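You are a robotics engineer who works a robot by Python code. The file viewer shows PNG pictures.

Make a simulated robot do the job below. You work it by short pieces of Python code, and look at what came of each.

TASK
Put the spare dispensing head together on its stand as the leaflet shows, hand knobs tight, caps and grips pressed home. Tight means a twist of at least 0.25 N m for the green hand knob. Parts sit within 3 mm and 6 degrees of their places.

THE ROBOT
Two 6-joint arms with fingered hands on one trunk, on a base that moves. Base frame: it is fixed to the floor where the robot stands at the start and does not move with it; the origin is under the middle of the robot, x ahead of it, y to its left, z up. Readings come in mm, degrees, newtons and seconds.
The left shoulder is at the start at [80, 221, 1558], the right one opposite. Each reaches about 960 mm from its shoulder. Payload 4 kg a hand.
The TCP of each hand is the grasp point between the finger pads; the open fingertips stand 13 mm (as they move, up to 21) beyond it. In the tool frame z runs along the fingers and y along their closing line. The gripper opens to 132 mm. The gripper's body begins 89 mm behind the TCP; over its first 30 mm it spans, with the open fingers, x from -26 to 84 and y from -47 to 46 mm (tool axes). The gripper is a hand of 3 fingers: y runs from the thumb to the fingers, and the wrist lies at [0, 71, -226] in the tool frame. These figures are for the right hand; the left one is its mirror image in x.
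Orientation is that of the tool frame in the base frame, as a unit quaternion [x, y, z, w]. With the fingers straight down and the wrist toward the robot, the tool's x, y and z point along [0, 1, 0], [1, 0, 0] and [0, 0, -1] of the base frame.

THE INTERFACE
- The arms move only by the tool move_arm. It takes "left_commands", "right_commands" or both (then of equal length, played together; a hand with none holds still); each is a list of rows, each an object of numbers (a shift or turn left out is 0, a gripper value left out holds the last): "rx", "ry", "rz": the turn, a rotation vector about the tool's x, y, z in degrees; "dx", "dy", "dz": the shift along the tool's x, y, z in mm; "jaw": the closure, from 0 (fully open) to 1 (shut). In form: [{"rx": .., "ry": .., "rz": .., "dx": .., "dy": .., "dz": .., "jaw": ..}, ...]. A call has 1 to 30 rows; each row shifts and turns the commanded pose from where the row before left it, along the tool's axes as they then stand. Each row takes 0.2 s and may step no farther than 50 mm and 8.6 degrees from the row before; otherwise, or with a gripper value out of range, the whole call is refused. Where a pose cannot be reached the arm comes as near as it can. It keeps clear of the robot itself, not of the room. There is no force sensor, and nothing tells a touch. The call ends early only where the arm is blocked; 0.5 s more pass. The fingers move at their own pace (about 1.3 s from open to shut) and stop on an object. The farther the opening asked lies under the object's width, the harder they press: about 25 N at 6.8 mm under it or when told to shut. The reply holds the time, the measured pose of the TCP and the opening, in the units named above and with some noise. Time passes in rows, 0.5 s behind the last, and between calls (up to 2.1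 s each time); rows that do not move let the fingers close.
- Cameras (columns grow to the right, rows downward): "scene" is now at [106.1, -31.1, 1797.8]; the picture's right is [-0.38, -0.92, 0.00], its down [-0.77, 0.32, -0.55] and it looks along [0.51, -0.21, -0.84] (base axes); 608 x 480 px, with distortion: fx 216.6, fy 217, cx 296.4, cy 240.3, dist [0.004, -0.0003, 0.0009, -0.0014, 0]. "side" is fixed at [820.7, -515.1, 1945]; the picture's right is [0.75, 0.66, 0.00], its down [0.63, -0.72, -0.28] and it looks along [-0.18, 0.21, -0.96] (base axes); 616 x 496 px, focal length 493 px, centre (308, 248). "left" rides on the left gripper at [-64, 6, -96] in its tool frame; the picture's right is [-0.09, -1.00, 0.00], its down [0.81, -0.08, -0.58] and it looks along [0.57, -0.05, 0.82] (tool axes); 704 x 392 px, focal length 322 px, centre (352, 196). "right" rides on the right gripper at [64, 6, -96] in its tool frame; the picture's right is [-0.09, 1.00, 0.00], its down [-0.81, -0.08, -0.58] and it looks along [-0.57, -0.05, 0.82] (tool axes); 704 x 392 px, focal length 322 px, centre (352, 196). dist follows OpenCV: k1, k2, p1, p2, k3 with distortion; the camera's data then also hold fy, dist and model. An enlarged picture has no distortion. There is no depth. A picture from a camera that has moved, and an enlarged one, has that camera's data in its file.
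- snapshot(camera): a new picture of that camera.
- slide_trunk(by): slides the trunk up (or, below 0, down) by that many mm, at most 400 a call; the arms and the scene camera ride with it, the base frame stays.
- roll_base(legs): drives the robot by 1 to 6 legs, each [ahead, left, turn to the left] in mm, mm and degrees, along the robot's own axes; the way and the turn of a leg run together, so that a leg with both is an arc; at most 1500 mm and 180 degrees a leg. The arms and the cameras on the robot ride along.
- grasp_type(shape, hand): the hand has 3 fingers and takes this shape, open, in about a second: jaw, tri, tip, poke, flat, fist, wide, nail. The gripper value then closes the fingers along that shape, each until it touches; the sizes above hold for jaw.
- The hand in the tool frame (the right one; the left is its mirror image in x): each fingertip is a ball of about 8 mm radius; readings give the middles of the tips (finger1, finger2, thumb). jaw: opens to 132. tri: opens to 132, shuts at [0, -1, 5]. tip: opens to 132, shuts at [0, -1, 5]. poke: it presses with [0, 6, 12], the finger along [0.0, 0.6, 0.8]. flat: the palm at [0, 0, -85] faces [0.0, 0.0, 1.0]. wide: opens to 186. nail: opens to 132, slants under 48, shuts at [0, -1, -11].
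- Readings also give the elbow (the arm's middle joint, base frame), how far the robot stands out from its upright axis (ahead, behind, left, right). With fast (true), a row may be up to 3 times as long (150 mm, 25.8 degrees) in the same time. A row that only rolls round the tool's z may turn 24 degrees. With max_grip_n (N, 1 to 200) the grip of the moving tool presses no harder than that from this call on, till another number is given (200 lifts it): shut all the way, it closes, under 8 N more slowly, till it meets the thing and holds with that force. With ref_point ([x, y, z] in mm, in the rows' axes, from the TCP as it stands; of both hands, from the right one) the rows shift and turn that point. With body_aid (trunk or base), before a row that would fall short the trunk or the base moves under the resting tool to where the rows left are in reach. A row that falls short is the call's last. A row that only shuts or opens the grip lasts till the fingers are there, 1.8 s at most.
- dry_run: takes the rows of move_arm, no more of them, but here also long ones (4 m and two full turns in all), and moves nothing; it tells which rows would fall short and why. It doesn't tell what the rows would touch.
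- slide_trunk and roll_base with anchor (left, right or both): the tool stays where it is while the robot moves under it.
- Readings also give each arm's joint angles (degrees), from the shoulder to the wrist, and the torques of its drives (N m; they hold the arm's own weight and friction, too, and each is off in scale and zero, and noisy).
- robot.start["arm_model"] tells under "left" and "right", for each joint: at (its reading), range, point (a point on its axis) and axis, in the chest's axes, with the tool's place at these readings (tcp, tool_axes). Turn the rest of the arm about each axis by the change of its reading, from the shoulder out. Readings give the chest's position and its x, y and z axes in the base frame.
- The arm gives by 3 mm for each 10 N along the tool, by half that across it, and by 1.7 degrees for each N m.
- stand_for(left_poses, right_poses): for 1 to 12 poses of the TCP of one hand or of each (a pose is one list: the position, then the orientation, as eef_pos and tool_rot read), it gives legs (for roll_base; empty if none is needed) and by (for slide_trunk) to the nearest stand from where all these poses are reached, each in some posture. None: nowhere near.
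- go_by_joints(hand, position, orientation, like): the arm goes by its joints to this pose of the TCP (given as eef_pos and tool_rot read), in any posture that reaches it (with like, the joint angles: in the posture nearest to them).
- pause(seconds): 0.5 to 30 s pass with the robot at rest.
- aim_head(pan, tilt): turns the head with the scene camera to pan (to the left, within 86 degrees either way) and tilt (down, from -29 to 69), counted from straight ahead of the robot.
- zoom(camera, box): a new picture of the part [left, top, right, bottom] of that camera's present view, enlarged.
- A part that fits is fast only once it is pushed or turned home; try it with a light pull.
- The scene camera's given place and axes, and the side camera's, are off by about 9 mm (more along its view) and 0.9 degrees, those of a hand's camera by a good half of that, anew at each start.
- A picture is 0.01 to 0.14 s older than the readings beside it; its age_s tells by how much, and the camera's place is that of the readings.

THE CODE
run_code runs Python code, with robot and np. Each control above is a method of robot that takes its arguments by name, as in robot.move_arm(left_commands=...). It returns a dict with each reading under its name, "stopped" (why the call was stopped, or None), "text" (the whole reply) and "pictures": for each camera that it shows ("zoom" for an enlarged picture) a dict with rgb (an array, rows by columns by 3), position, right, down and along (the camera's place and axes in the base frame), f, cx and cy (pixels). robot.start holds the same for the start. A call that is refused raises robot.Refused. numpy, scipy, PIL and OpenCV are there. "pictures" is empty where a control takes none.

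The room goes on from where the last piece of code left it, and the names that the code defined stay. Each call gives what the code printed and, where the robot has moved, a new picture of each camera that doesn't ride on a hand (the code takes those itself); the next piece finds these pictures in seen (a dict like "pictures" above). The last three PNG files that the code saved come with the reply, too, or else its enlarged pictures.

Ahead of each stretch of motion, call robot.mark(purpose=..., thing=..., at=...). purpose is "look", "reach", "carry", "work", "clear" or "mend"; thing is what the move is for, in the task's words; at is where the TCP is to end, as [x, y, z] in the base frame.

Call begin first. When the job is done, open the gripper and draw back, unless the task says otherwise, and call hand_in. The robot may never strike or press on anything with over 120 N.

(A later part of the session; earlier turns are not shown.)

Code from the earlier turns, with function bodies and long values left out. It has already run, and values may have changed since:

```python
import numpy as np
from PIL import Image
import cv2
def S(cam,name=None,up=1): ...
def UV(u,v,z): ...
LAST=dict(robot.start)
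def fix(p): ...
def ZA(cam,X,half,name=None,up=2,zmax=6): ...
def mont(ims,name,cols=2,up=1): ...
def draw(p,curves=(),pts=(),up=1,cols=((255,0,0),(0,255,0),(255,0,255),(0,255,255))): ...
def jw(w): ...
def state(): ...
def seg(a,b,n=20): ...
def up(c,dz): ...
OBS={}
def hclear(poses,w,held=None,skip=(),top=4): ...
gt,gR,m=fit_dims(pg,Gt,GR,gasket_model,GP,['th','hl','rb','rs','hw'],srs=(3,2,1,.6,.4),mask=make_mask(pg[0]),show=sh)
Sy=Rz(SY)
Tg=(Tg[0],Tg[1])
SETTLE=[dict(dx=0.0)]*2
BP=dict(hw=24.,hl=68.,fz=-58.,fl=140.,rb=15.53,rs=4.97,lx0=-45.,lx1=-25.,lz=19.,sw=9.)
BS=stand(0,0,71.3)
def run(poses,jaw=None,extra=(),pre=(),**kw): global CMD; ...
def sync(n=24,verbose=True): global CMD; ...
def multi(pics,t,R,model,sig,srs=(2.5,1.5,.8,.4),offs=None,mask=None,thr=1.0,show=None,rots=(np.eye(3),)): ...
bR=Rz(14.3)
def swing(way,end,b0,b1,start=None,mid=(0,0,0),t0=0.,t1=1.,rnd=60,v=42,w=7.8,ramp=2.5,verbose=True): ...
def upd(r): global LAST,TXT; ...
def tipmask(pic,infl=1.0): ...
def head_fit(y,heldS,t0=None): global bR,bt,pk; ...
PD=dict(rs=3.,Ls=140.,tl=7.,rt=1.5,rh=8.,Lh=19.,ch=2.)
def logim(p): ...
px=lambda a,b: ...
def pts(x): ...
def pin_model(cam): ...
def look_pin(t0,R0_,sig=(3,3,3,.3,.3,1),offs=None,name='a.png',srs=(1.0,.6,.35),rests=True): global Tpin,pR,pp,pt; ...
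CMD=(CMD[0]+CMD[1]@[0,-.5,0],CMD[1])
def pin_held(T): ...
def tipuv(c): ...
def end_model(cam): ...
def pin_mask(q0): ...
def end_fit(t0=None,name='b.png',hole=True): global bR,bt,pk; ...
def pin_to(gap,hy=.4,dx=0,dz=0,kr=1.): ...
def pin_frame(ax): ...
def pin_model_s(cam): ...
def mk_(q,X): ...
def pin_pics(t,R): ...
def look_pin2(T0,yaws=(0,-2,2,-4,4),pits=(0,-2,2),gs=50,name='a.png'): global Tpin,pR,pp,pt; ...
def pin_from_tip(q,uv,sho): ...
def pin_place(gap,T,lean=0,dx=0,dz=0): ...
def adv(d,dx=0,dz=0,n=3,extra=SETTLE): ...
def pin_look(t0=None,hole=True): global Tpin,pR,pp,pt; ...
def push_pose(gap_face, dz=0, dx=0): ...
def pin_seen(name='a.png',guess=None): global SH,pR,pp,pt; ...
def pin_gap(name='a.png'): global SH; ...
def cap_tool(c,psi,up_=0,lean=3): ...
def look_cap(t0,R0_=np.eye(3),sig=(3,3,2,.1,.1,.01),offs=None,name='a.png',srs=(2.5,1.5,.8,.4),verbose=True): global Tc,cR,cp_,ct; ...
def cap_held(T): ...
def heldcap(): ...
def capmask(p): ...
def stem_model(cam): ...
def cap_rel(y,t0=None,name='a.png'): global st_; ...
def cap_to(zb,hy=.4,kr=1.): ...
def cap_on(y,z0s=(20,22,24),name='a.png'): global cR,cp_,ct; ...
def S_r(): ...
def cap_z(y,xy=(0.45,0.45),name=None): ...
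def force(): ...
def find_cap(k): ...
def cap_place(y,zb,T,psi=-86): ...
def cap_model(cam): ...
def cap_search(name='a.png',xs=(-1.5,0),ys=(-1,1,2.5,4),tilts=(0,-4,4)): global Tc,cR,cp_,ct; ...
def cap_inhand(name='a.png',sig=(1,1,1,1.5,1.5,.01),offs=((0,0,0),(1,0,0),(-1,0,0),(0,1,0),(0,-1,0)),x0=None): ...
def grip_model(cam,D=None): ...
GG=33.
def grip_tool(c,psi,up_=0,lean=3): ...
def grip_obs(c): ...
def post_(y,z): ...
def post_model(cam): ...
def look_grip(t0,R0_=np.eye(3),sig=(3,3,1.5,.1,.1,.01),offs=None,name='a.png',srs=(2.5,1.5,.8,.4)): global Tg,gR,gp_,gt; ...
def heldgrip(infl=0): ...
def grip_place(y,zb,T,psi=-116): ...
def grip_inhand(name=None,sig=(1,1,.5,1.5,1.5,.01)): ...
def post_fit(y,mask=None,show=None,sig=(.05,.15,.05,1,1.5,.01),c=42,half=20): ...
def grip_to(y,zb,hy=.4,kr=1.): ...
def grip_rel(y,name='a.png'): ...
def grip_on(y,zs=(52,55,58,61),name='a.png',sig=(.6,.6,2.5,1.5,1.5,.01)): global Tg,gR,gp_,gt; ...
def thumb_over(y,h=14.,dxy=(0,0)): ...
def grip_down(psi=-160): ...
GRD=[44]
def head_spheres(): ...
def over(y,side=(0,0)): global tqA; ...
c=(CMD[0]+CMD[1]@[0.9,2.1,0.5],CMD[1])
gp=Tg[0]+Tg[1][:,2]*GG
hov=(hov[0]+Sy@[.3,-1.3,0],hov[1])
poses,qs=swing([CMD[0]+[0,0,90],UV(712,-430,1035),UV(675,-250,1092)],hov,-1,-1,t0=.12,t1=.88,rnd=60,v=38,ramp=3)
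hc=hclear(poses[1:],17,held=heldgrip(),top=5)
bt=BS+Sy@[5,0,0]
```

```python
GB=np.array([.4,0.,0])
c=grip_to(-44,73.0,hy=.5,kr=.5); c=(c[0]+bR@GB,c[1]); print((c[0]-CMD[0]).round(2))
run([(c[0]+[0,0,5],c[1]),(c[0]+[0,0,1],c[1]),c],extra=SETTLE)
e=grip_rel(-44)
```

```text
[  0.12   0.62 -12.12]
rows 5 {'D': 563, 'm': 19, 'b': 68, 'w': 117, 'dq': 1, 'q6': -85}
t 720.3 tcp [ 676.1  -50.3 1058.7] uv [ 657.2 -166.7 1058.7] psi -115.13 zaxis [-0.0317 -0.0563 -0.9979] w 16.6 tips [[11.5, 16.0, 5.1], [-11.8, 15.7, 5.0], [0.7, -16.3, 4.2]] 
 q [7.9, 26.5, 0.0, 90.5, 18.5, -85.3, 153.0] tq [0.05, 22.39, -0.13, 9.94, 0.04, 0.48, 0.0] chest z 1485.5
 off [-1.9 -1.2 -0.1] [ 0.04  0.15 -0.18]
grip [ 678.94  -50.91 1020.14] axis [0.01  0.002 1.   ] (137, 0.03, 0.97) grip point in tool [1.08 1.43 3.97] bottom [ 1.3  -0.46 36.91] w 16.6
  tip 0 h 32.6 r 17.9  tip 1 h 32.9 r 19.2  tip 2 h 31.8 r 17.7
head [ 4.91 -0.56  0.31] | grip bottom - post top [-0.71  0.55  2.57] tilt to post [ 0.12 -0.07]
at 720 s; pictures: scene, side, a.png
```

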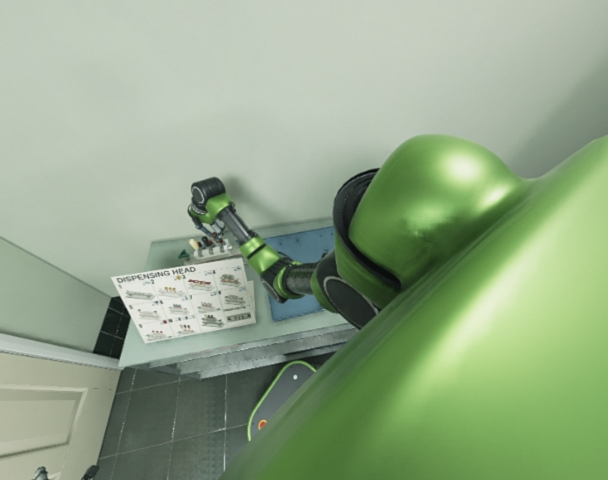

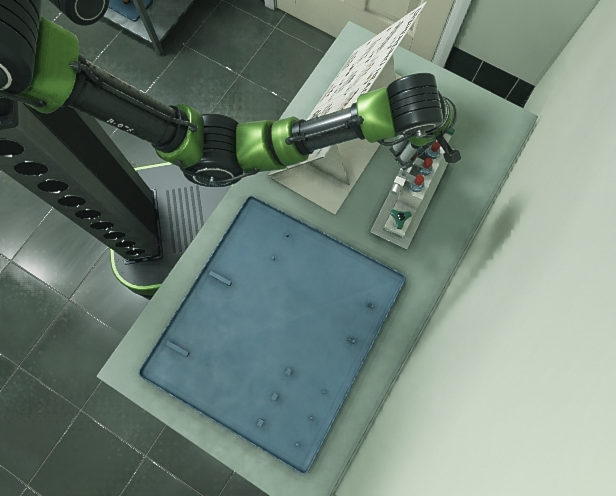

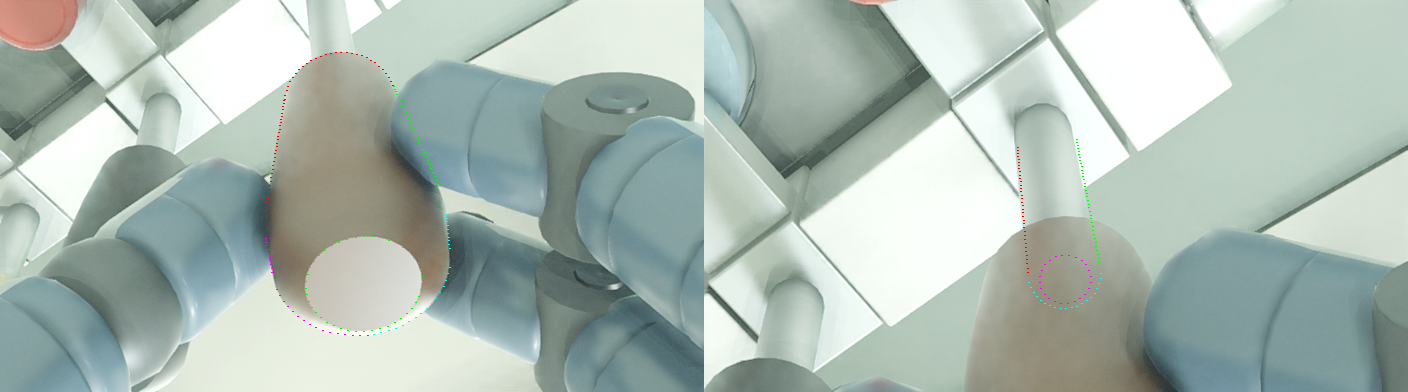

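```python
tqA=np.array(LAST['right_joint torques'])
c1=(CMD[0]+bR@[.6,-.6,-.8],CMD[1])
run([c1,up(c1,-3),up(c1,-6.5)],extra=SETTLE); print('F',(Sy.T@force()).round(1))
e=grip_rel(-44)
```

```text
rows 5 {'D': 566, 'm': 19, 'b': 66, 'w': 116, 'dq': 0, 'q6': -85}
t 721.8 tcp [ 678.2  -48.7 1051.7] uv [ 659.5 -165.5 1051.7] psi -115.01 zaxis [-0.0339 -0.058  -0.9977] w 15.2 tips [[11.5, 13.9, 4.2], [-13.0, 13.4, 5.2], [-0.1, -15.3, 3.8]] 
 q [7.9, 26.4, 0.0, 89.5, 18.6, -84.2, 152.6] tq [0.01, 22.35, -0.21, 10.41, 0.1, 0.44, 0.03] chest z 1485.5
 off [-0.6  0.8  0.2] [-0.06  0.28 -0.07]
F [-0.2  0.4 -1. ]
grip [ 679.59  -51.05 1014.78] axis [0.019 0.008 1.   ] (130, 0.023, 0.97) grip point in tool [1.34 1.83 3.47] bottom [ 1.24  0.18 36.43] w 15.2
  tip 0 h 32.9 r 15.8  tip 1 h 31.8 r 18.5  tip 2 h 31.8 r 17.1
head [ 4.45 -0.9   0.97] | grip bottom - post top [ 0.53  0.42 -3.47] tilt to post [0.8  0.09]
at 722 s; pictures: scene, side, a.png
```

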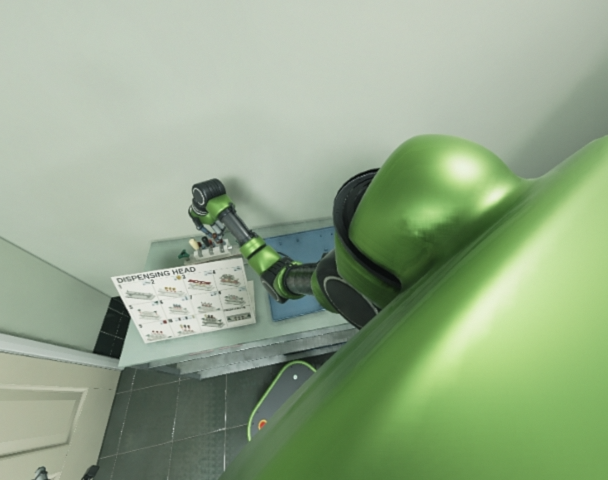

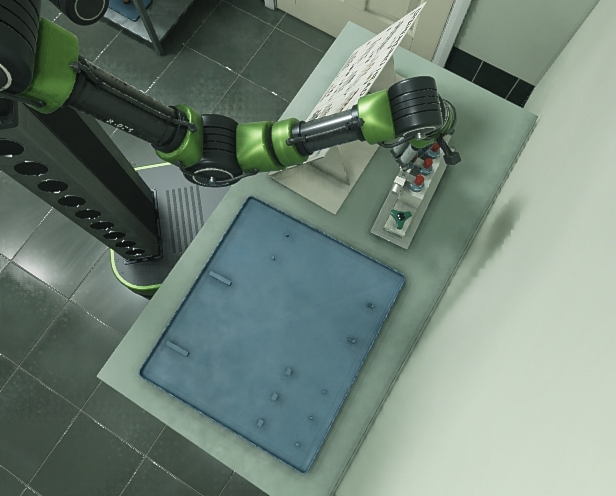

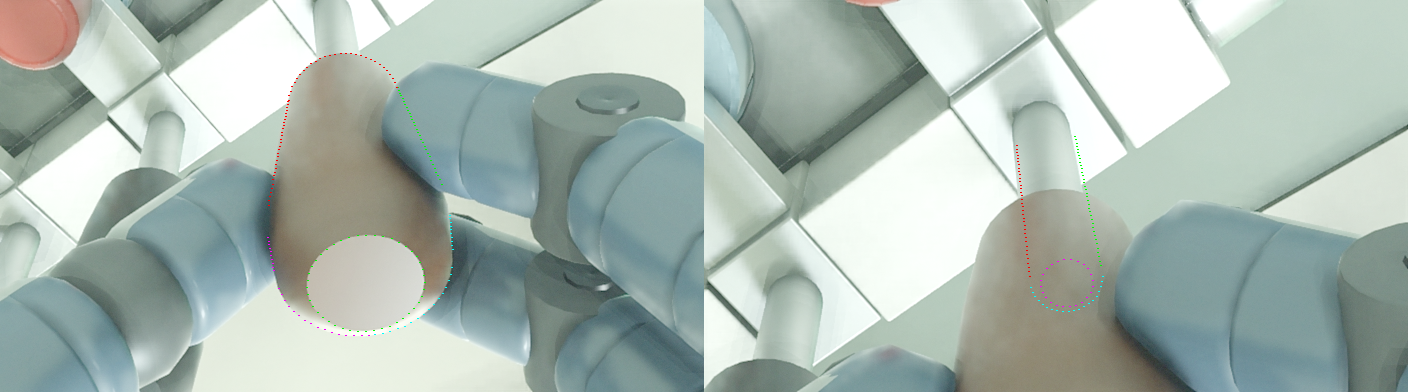

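```python
print(hclear([up(CMD,-7)],27,skip=('lR',),top=2))
c1=(CMD[0]+bR@[-.1,0,-3.5],CMD[1])
run([c1,up(c1,-3.3)],extra=SETTLE); print('F',(Sy.T@force()).round(1))
e=grip_rel(-44,name='b.png')
assert e[2]<-8
robot.mark(purpose='work',thing='press the brown grip home',at=[float(v) for v in CMD[0]+[-3,-13,22]])
upd(robot.move_arm(right_commands=[dict(jaw=jw(27))])); state(); print('F',(Sy.T@force()).round(1))
e=grip_on(-44,zs=(55.5,58,61))
```

```text
[('gM', 1.0), ('lM', 23.1)]
rows 4 {'D': 569, 'm': 20, 'b': 65, 'w': 116, 'dq': 0, 'q6': -83}
t 722.8 tcp [ 677.3  -49.  1044.2] uv [ 658.6 -165.6 1044.2] psi -115.01 zaxis [-0.0339 -0.058  -0.9977] w 15.2 tips [[11.5, 13.9, 4.2], [-13.0, 13.4, 5.2], [-0.1, -15.3, 3.8]] 
 q [7.9, 25.9, 0.0, 89.1, 18.6, -83.4, 152.4] tq [-0.05, 22.23, -0.02, 10.35, 0.07, 0.52, -0.01] chest z 1485.5
 off [-1.4  0.6 -0.5] [-0.06  0.28 -0.07]
F [-0.1 -0.  -0.6]
grip [ 679.98  -50.23 1006.67] axis [ 0.003 -0.004  1.   ] (135, 0.028, 0.99) grip point in tool [1.33 1.79 3.53] bottom [ 1.65 -0.39 36.46] w 15.2
  tip 0 h 33.0 r 15.8  tip 1 h 32.2 r 18.5  tip 2 h 31.6 r 17.1
head [ 5.36 -0.17 -0.17] | grip bottom - post top [  0.08   0.47 -10.46] tilt to post [-0.29 -0.35]
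t 724.2 tcp [ 677.3  -48.9 1044.2] uv [ 658.6 -165.5 1044.2] psi -114.9 zaxis [-0.0316 -0.0563 -0.9979] w 25.0 tips [[11.7, 20.2, 5.9], [-12.2, 20.6, 4.8], [0.0, -21.4, 3.7]] 
 q [7.9, 25.9, 0.0, 89.1, 18.6, -83.3, 152.4] tq [0.23, 22.7, -0.11, 9.9, 0.06, 0.43, -0.01] chest z 1485.5
F [ 0.   0.3 -0.3]
head [ 5.4  -0.24 -0.07] grip bottom [ 0.19  0.5  56.55] tilt [ 0.23 -0.02] (168, 0.05, 0.96)
 tips over the grip top [[0.1, -21.2, -15.5], [-20.9, -9.8, -14.0], [10.4, 20.8, -15.7]]
at 724 s; pictures: scene, side, b.png, a.png
```

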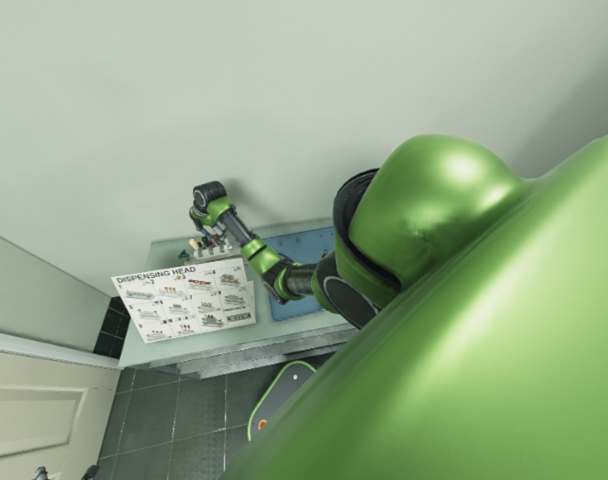

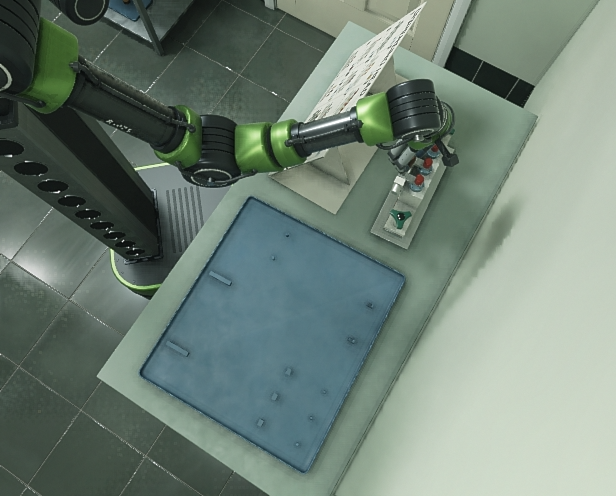

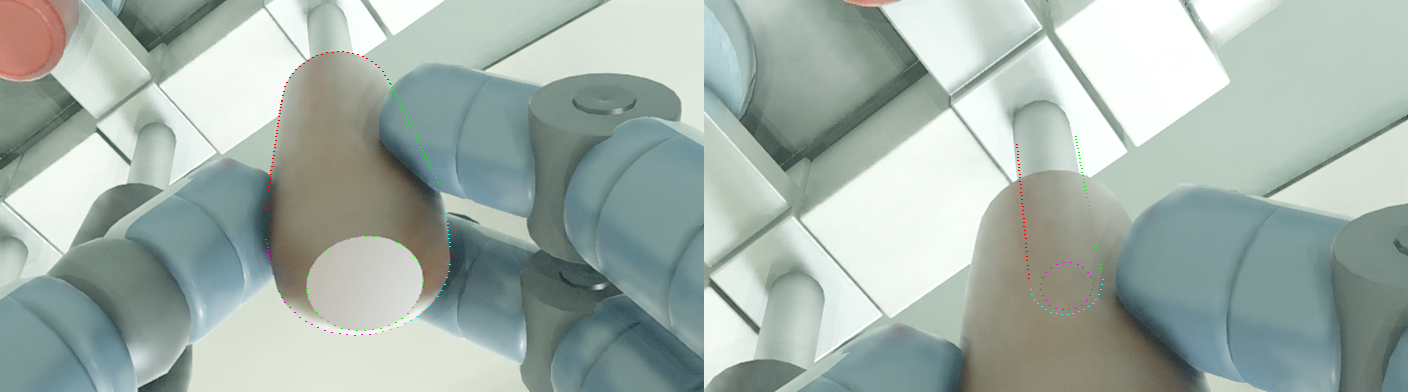

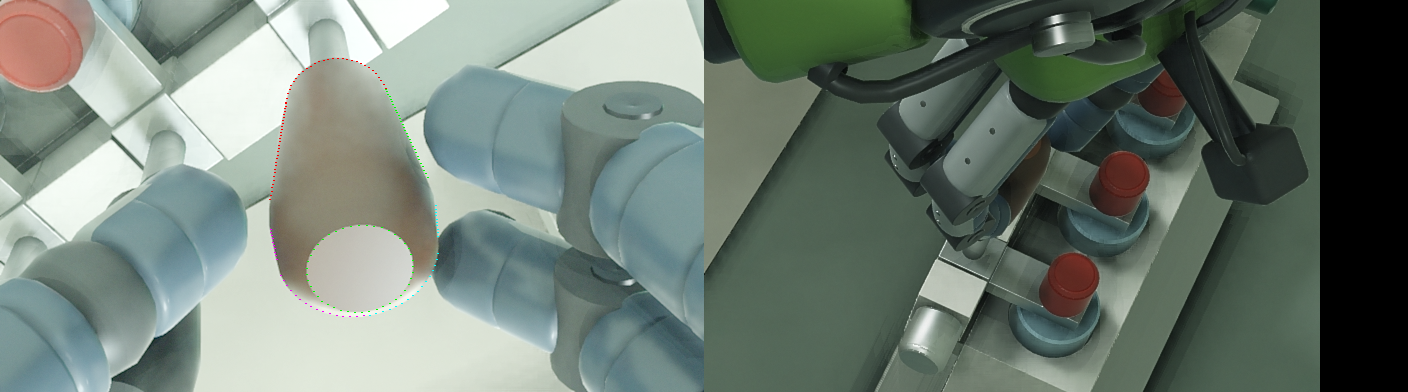

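```python
e=over(-44,side=(0.2,-.8))
```

```text
[ -6.1 -13.2  28.7]
rows 7 {'D': 567, 'm': 19, 'b': 66, 'w': 116, 'dq': 2, 'q6': -88}
t 726.2 tcp [ 677.3  -64.5 1075.6] uv [ 655.9 -180.9 1075.6] psi -114.9 zaxis [-0.0316 -0.0563 -0.9979] w 8.1 tips [[11.3, 10.2, 5.3], [-11.0, 12.3, 5.1], [0.4, -12.6, 4.4]] 
 q [9.1, 26.2, 0.0, 94.0, 19.1, -88.6, 153.1] tq [0.08, 22.69, -0.14, 9.72, 0.06, 0.42, 0.0] chest z 1485.5
 off [ 1.3 -0.7  2.2] [0.04 0.15 0.05]
head [ 5.18 -1.3  -0.19] grip bottom [ 0.1   0.66 55.99] tilt [ 0.11 -0.04] (123, 0.039, 0.95)
 tips over the grip top [[1.6, -26.5, 14.7], [-18.8, -17.3, 15.4], [3.3, -1.3, 14.4]]
at 726 s; pictures: scene, side, a.png
```

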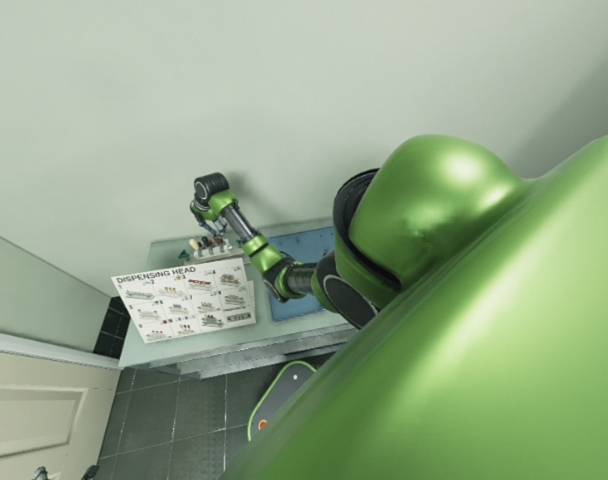

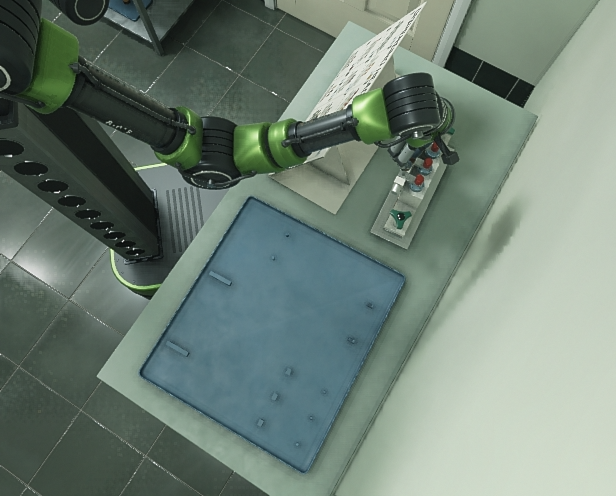

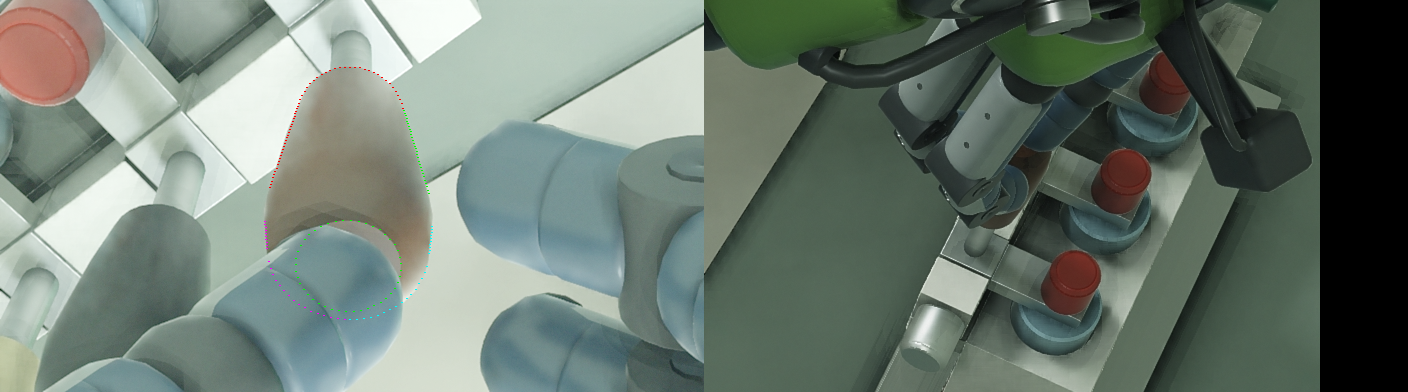

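```python
P0=CMD; s=np.array([-1.3,.8,0])
run([(P0[0]+Sy@(s+d),P0[1]) for d in([0,0,-1],[0,.2,-5],[.1,.7,-9.8],[.2,1.0,-13.4],[.2,1.2,-15.8])],extra=SETTLE); print('F',(Sy.T@force()).round(1))
e=grip_on(-44,zs=(55,57.5))
```

```text
rows 7 {'D': 553, 'm': 19, 'b': 72, 'w': 123, 'dq': 1, 'q6': -88}
t 728.3 tcp [ 676.4  -60.3 1067.8] uv [ 655.7 -176.6 1067.8] psi -115.03 zaxis [-0.0219 -0.0435 -0.9988] w 7.7 tips [[12.0, 12.5, 5.5], [-11.0, 12.3, 5.1], [0.9, -10.1, 3.0]] 
 q [8.8, 25.6, 0.0, 93.5, 19.1, -86.5, 152.6] tq [0.15, 7.39, -0.11, -1.52, -0.37, -0.74, 0.06] chest z 1485.7
 off [ 1.9  1.8 10.2] [ 0.77 -0.41 -0.06]
F [-1.  -2.8 29.4]
head [ 4.14 -0.49 -0.09] grip bottom [ 0.11  0.36 56.17] tilt [ 0.05 -0.14] (124, 0.04, 0.96)
 tips over the grip top [[0.5, -24.7, 8.5], [-19.4, -13.2, 9.0], [2.0, 0.5, 10.0]]
at 728 s; pictures: scene, side, a.png
```

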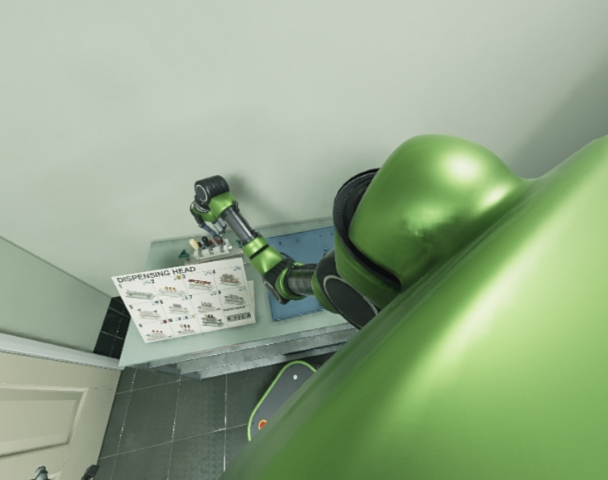

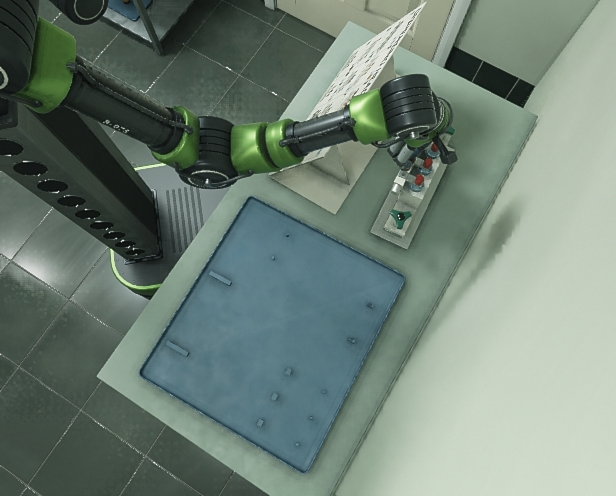

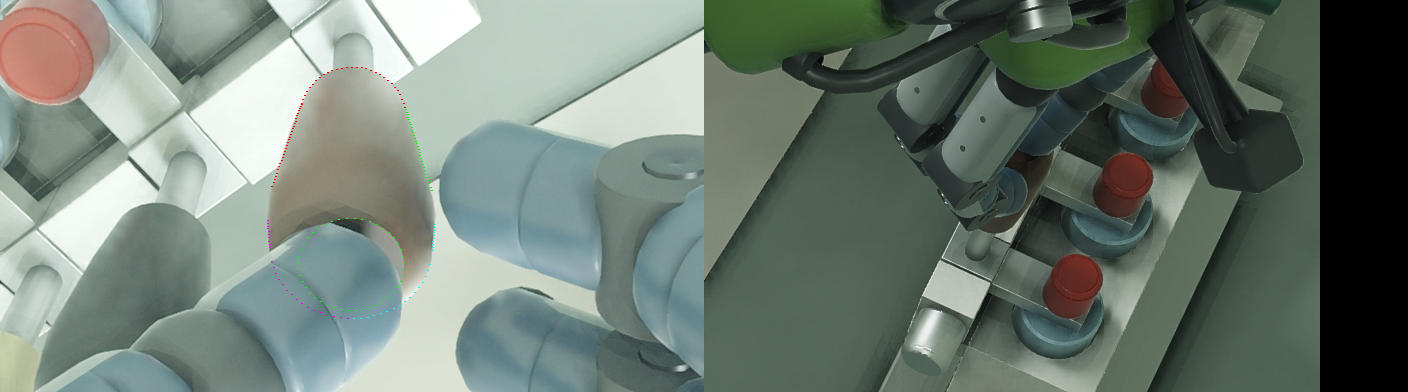

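```python
sync(40); GRD.append(-44); OBS['gR']=grip_obs(post_(-44,57)+Sy@[.5,0,0])
robot.mark(purpose='clear',thing='finished dispensing head',at=[float(v) for v in CMD[0]+[0,0,62]])
poses=[up(CMD,z) for z in(5,16,32,48,58,62)]
W=[8,8,8,35,70,100]
print(hclear(poses[2:],W[2:]))
run(poses,jaw=[jw(w) for w in W],extra=SETTLE); sync(40)
Image.fromarray(cv2.resize(np.asarray(S('right')['rgb'] if isinstance(S('right'),dict) else S('right')),None,fx=2,fy=2,interpolation=cv2.INTER_CUBIC)).save('a.png')
```

```text
sync n 40 rms 0.95 drift [-0.16  0.23 -0.14] [-0.08 -0.02  0.12] meas-cmd [ 2.1   1.6  10.35  0.85 -0.39 -0.18]
[('gR', 21.8), ('gM', 37.7), ('lR', 59.0), ('gL', 63.0)]
rows 8 {'D': 554, 'm': 17, 'b': 74, 'w': 123, 'dq': 2, 'q6': -94}
t 730.3 tcp [ 673.3  -62.1 1120.9] uv [ 652.3 -177.8 1120.9] psi -114.9 zaxis [-0.0316 -0.0563 -0.9979] w 98.0 tips [[12.1, 56.6, 5.3], [-12.2, 57.2, 4.7], [0.1, -58.7, 4.3]] 
 q [8.5, 29.1, 0.0, 97.7, 18.9, -94.7, 155.6] tq [0.33, 23.68, -0.11, 8.74, 0.03, 0.5, -0.02] chest z 1486.8
 off [-1.  -0.2  1.5] [ 0.12  0.17 -0.07]
sync n 40 rms 0.97 drift [0.25 0.02 0.25] [ 0.11  0.02 -0.13] meas-cmd [-1.26 -0.22  1.2   0.01  0.16  0.05]
at 730 s; pictures: scene, side, a.png
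```

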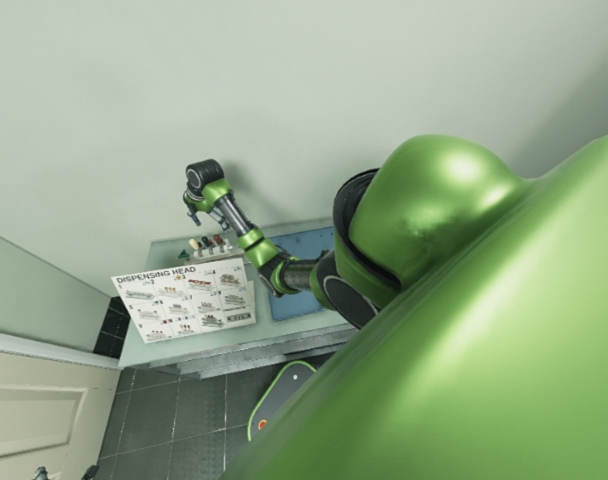

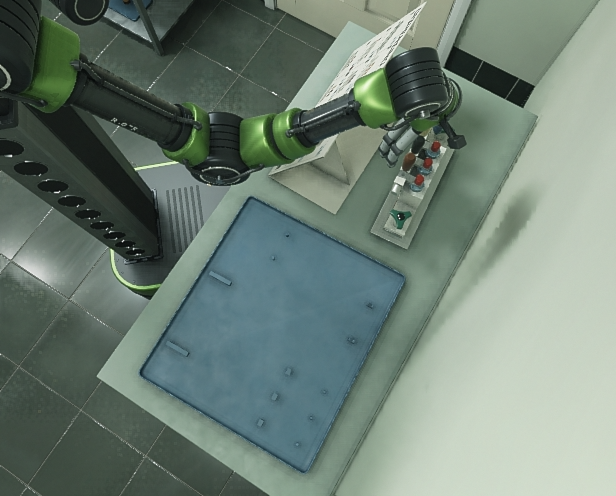

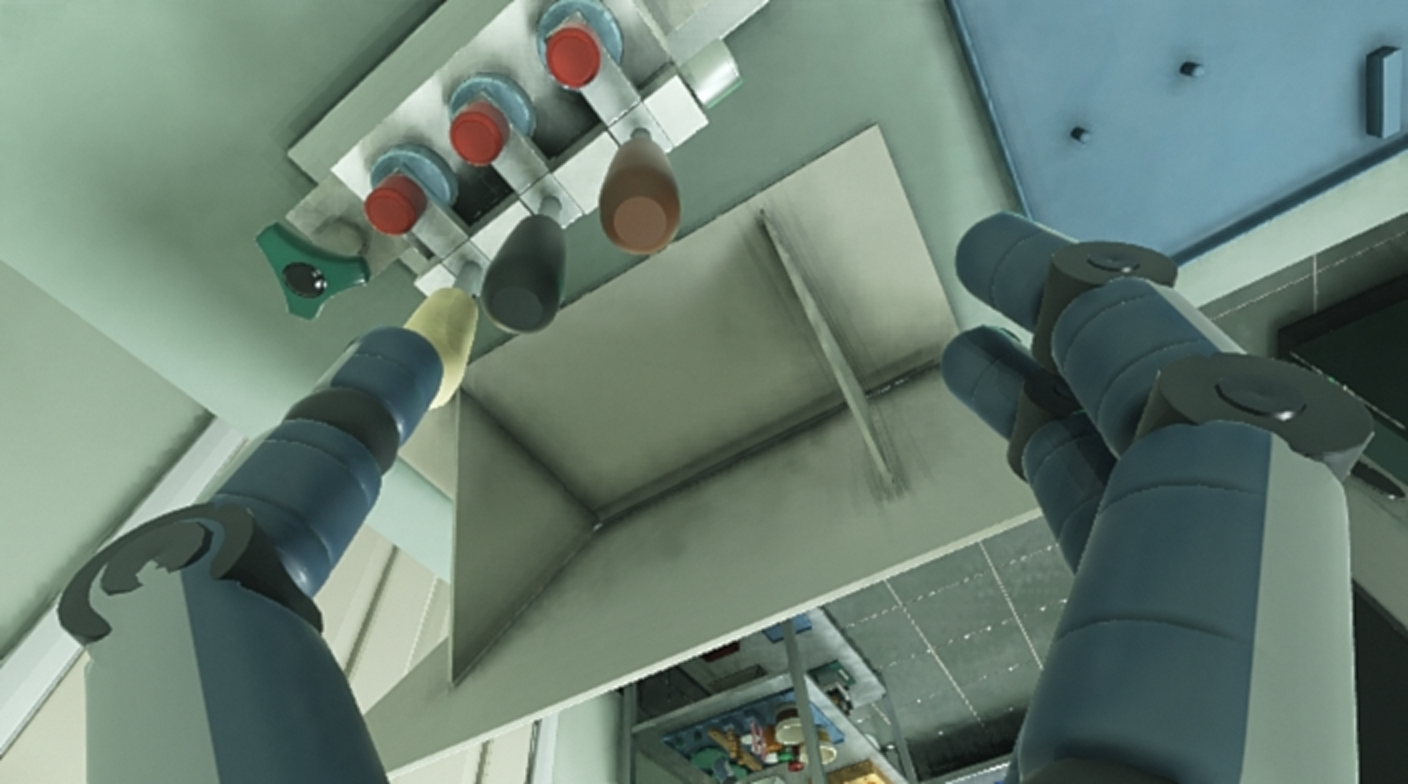

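```python
s2=head_fit(0,np.array([[0,0,0,1.]]),bt); sh=[]
for y in(44,0,-44):
    t0=bt+bR@[.3,y,20]; q=[logim(ZA('right',t0+[0,0,9],17))]
    a,b,m=multi(q,t0,bR,cap_model,(.6,.6,2,1,1,.01),srs=(1.2,.7,.35),offs=[(0,0,0),(0,0,2)],mask=tipmask(q[0]),thr=.7,show=sh)
    print('cap',y,(bR.T@(a-bt)-[0,y,0]).round(2),np.degrees((bR.T@b[:,2])[:2]).round(1),m)
for y in(44,0,-44):
    t0=bt+bR@[-35.5,y,56.3]; q=[logim(ZA('right',t0+[0,0,27],27))]
    a,b,m=multi(q,t0,bR,grip_model,(.6,.6,2,1.5,1.5,.01),srs=(1.2,.7,.35),offs=[(0,0,0),(0,0,2)],mask=tipmask(q[0]),thr=.7,show=sh)
    print('grip',y,(bR.T@(a-bt)-[-36,y,0]).round(2),np.degrees((bR.T@b[:,2])[:2]).round(1),m)
mont(sh,'a.png',2,1)
mont([ZA('right',bt+bR@[-36,-70,11],18)['rgb'],ZA('right',bt+bR@[-36,66,11],18)['rgb'],ZA('side',bt+bR@[-36,-70,11],30)['rgb'][52:444],ZA('scene',bt+bR@[-36,-70,11],60)['rgb'][44:436]],'b.png',2,1)
print(PD,BP)
```

```text
head [ 4.92 -0.61  0.36] [14.31 -0.27 -0.05] (393, 0.055, 0.87)
cap 44 [ 0.5   0.08 20.06] [ 0.2 -1.2] (170, 0.044, 0.93)
cap 0 [ 0.58 -0.37 21.21] [ 0.2 -0.9] (162, 0.042, 0.96)
cap -44 [ 0.9  -0.17 20.74] [-2.6 -0.3] (144, 0.051, 0.92)
grip 44 [ 0.76 -1.21 58.76] [ 0.6 -1.2] (90, 0.055, 0.94)
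grip 0 [ 1.38 -0.51 57.  ] [ 0.1 -0.1] (169, 0.046, 0.98)
grip -44 [ 0.58 -0.5  57.04] [ 0.2 -0.3] (184, 0.044, 1.0)
{'rs': 3, 'Ls': 140, 'tl': 6.4, 'rt': 1.7, 'rh': 9, 'Lh': 18.2, 'ch': 1.7} {'hw': 23.95, 'hl': 67.9, 'fz': -58.00436118054657, 'fl': 137.9, 'rb': 15.53, 'rs': 4.97, 'lx0': -45.9, 'lx1': -26.1, 'lz': 21.9, 'sw': 8.6}
at 730 s; pictures: a.png, b.png
```

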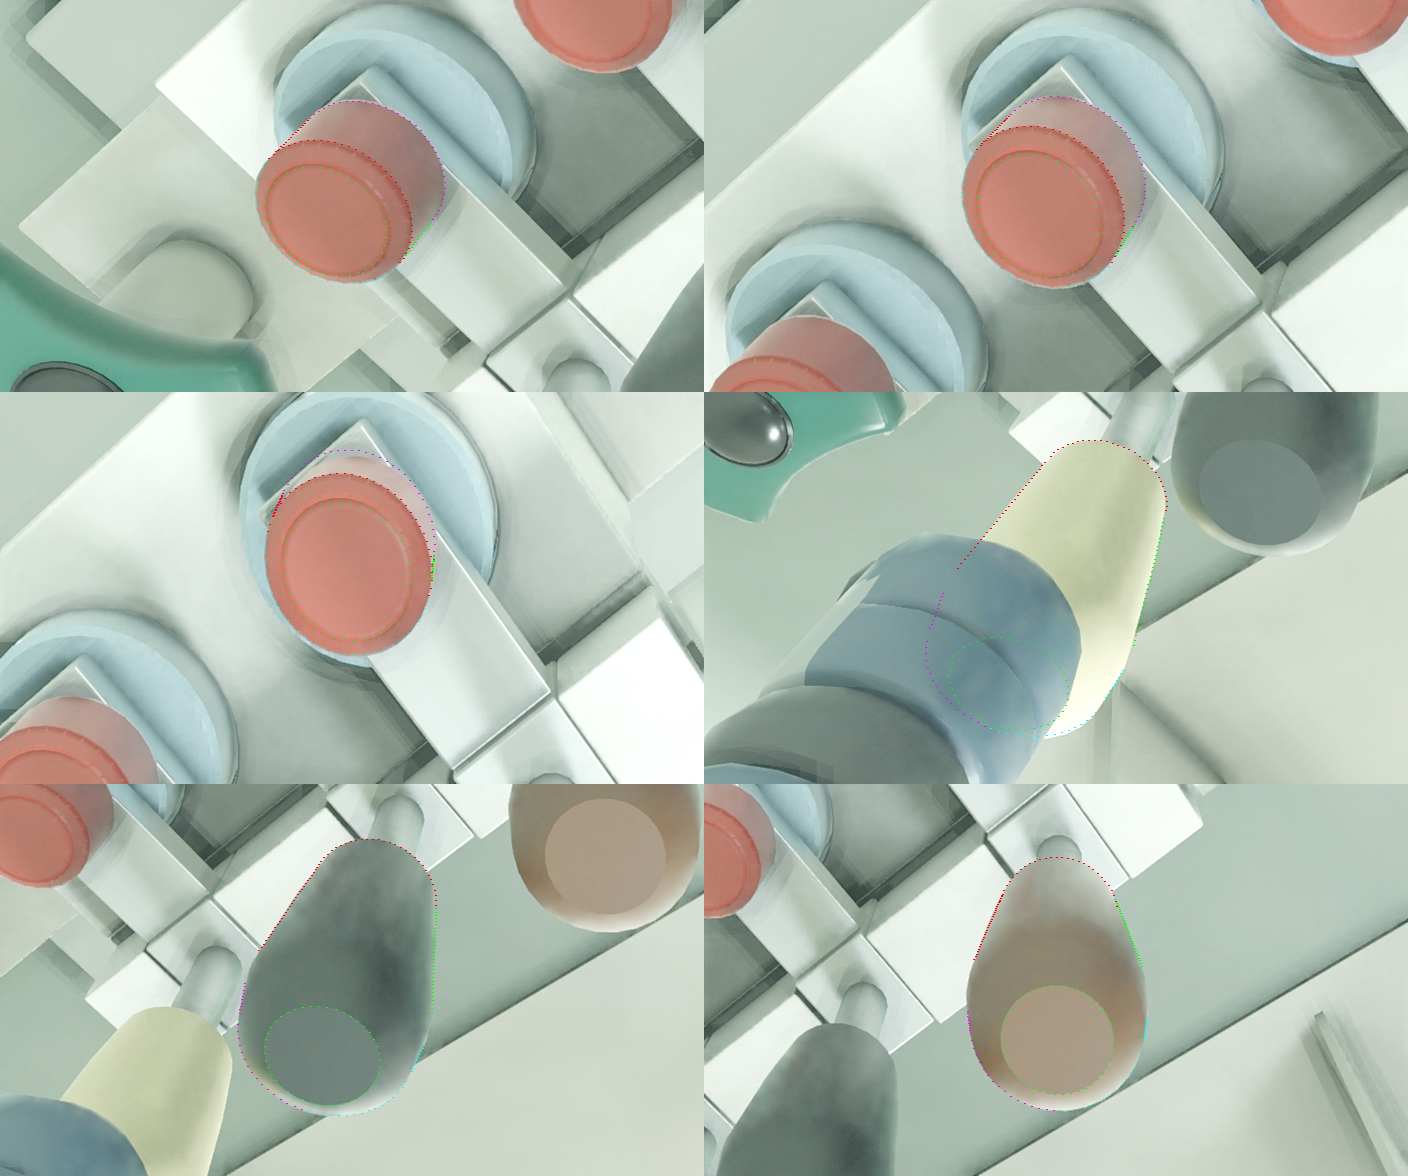

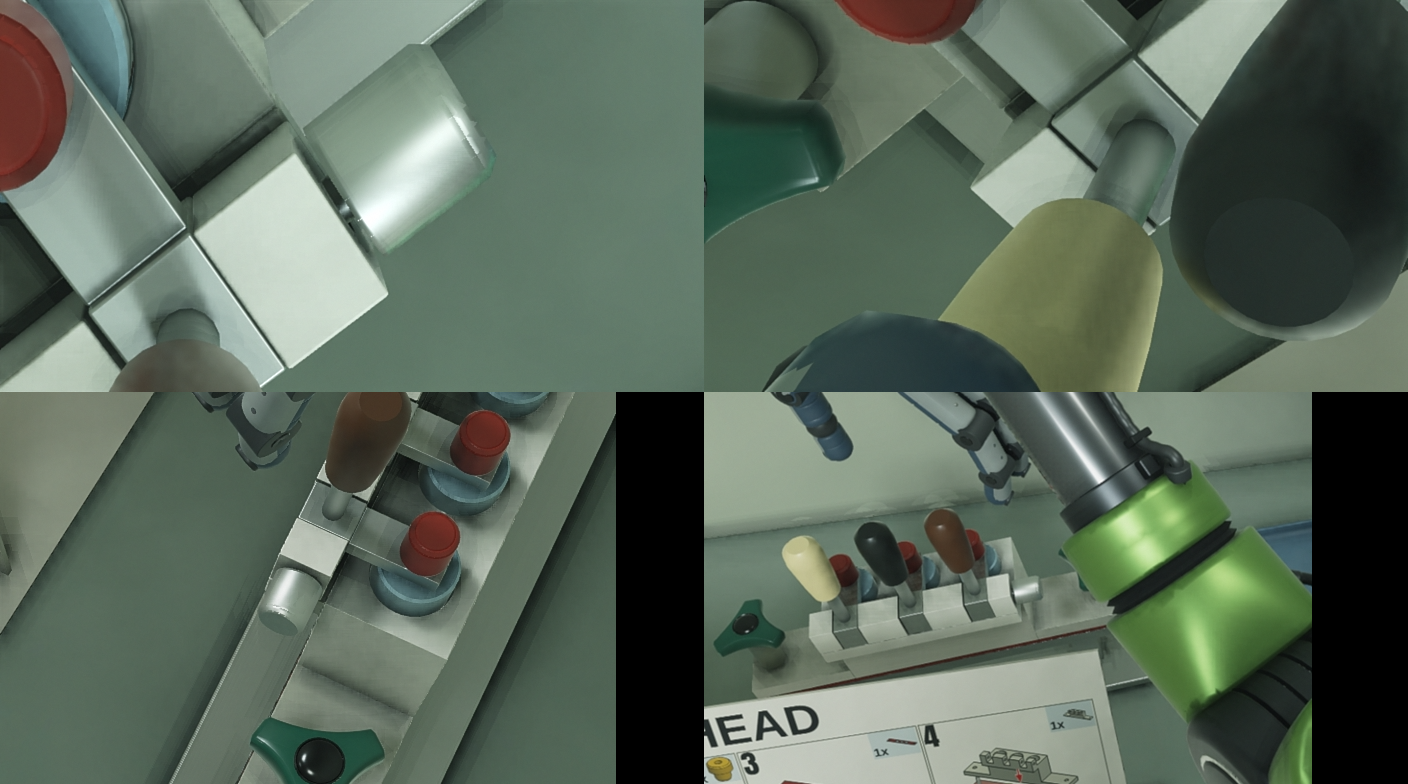

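```python
q=ZA('right',bt+bR@[-36,-72,16],11); cam=bR.T@(fix(q)['position']-bt); print('camera in body',cam.round(1))
def ring(y,r,a0=-80,a1=80): 
    a=np.radians(np.linspace(a0,a1,30)); return np.stack([-36+r*np.sin(a),y+0*a,11.1+r*np.cos(a)],1)
Cs=[seg((-45.9,-67.9,21.9),(-26.1,-67.9,21.9),30)]+[ring(-67.9-g,9) for g in(0,1,2,3)]
im=np.asarray(draw(logim(q),[bt+C@bR.T for C in Cs]))
Image.fromarray(np.vstack([cv2.resize(np.asarray(q['rgb']),None,fx=2,fy=2,interpolation=cv2.INTER_CUBIC),cv2.resize(im,None,fx=2,fy=2,interpolation=cv2.INTER_CUBIC)])).save('a.png')
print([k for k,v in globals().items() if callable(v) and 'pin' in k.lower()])
```

```text
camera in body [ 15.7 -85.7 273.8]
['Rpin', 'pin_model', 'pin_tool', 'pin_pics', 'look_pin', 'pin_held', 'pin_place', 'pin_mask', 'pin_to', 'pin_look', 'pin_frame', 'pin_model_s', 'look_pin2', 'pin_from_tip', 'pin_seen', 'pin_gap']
at 730 s; pictures: a.png
```

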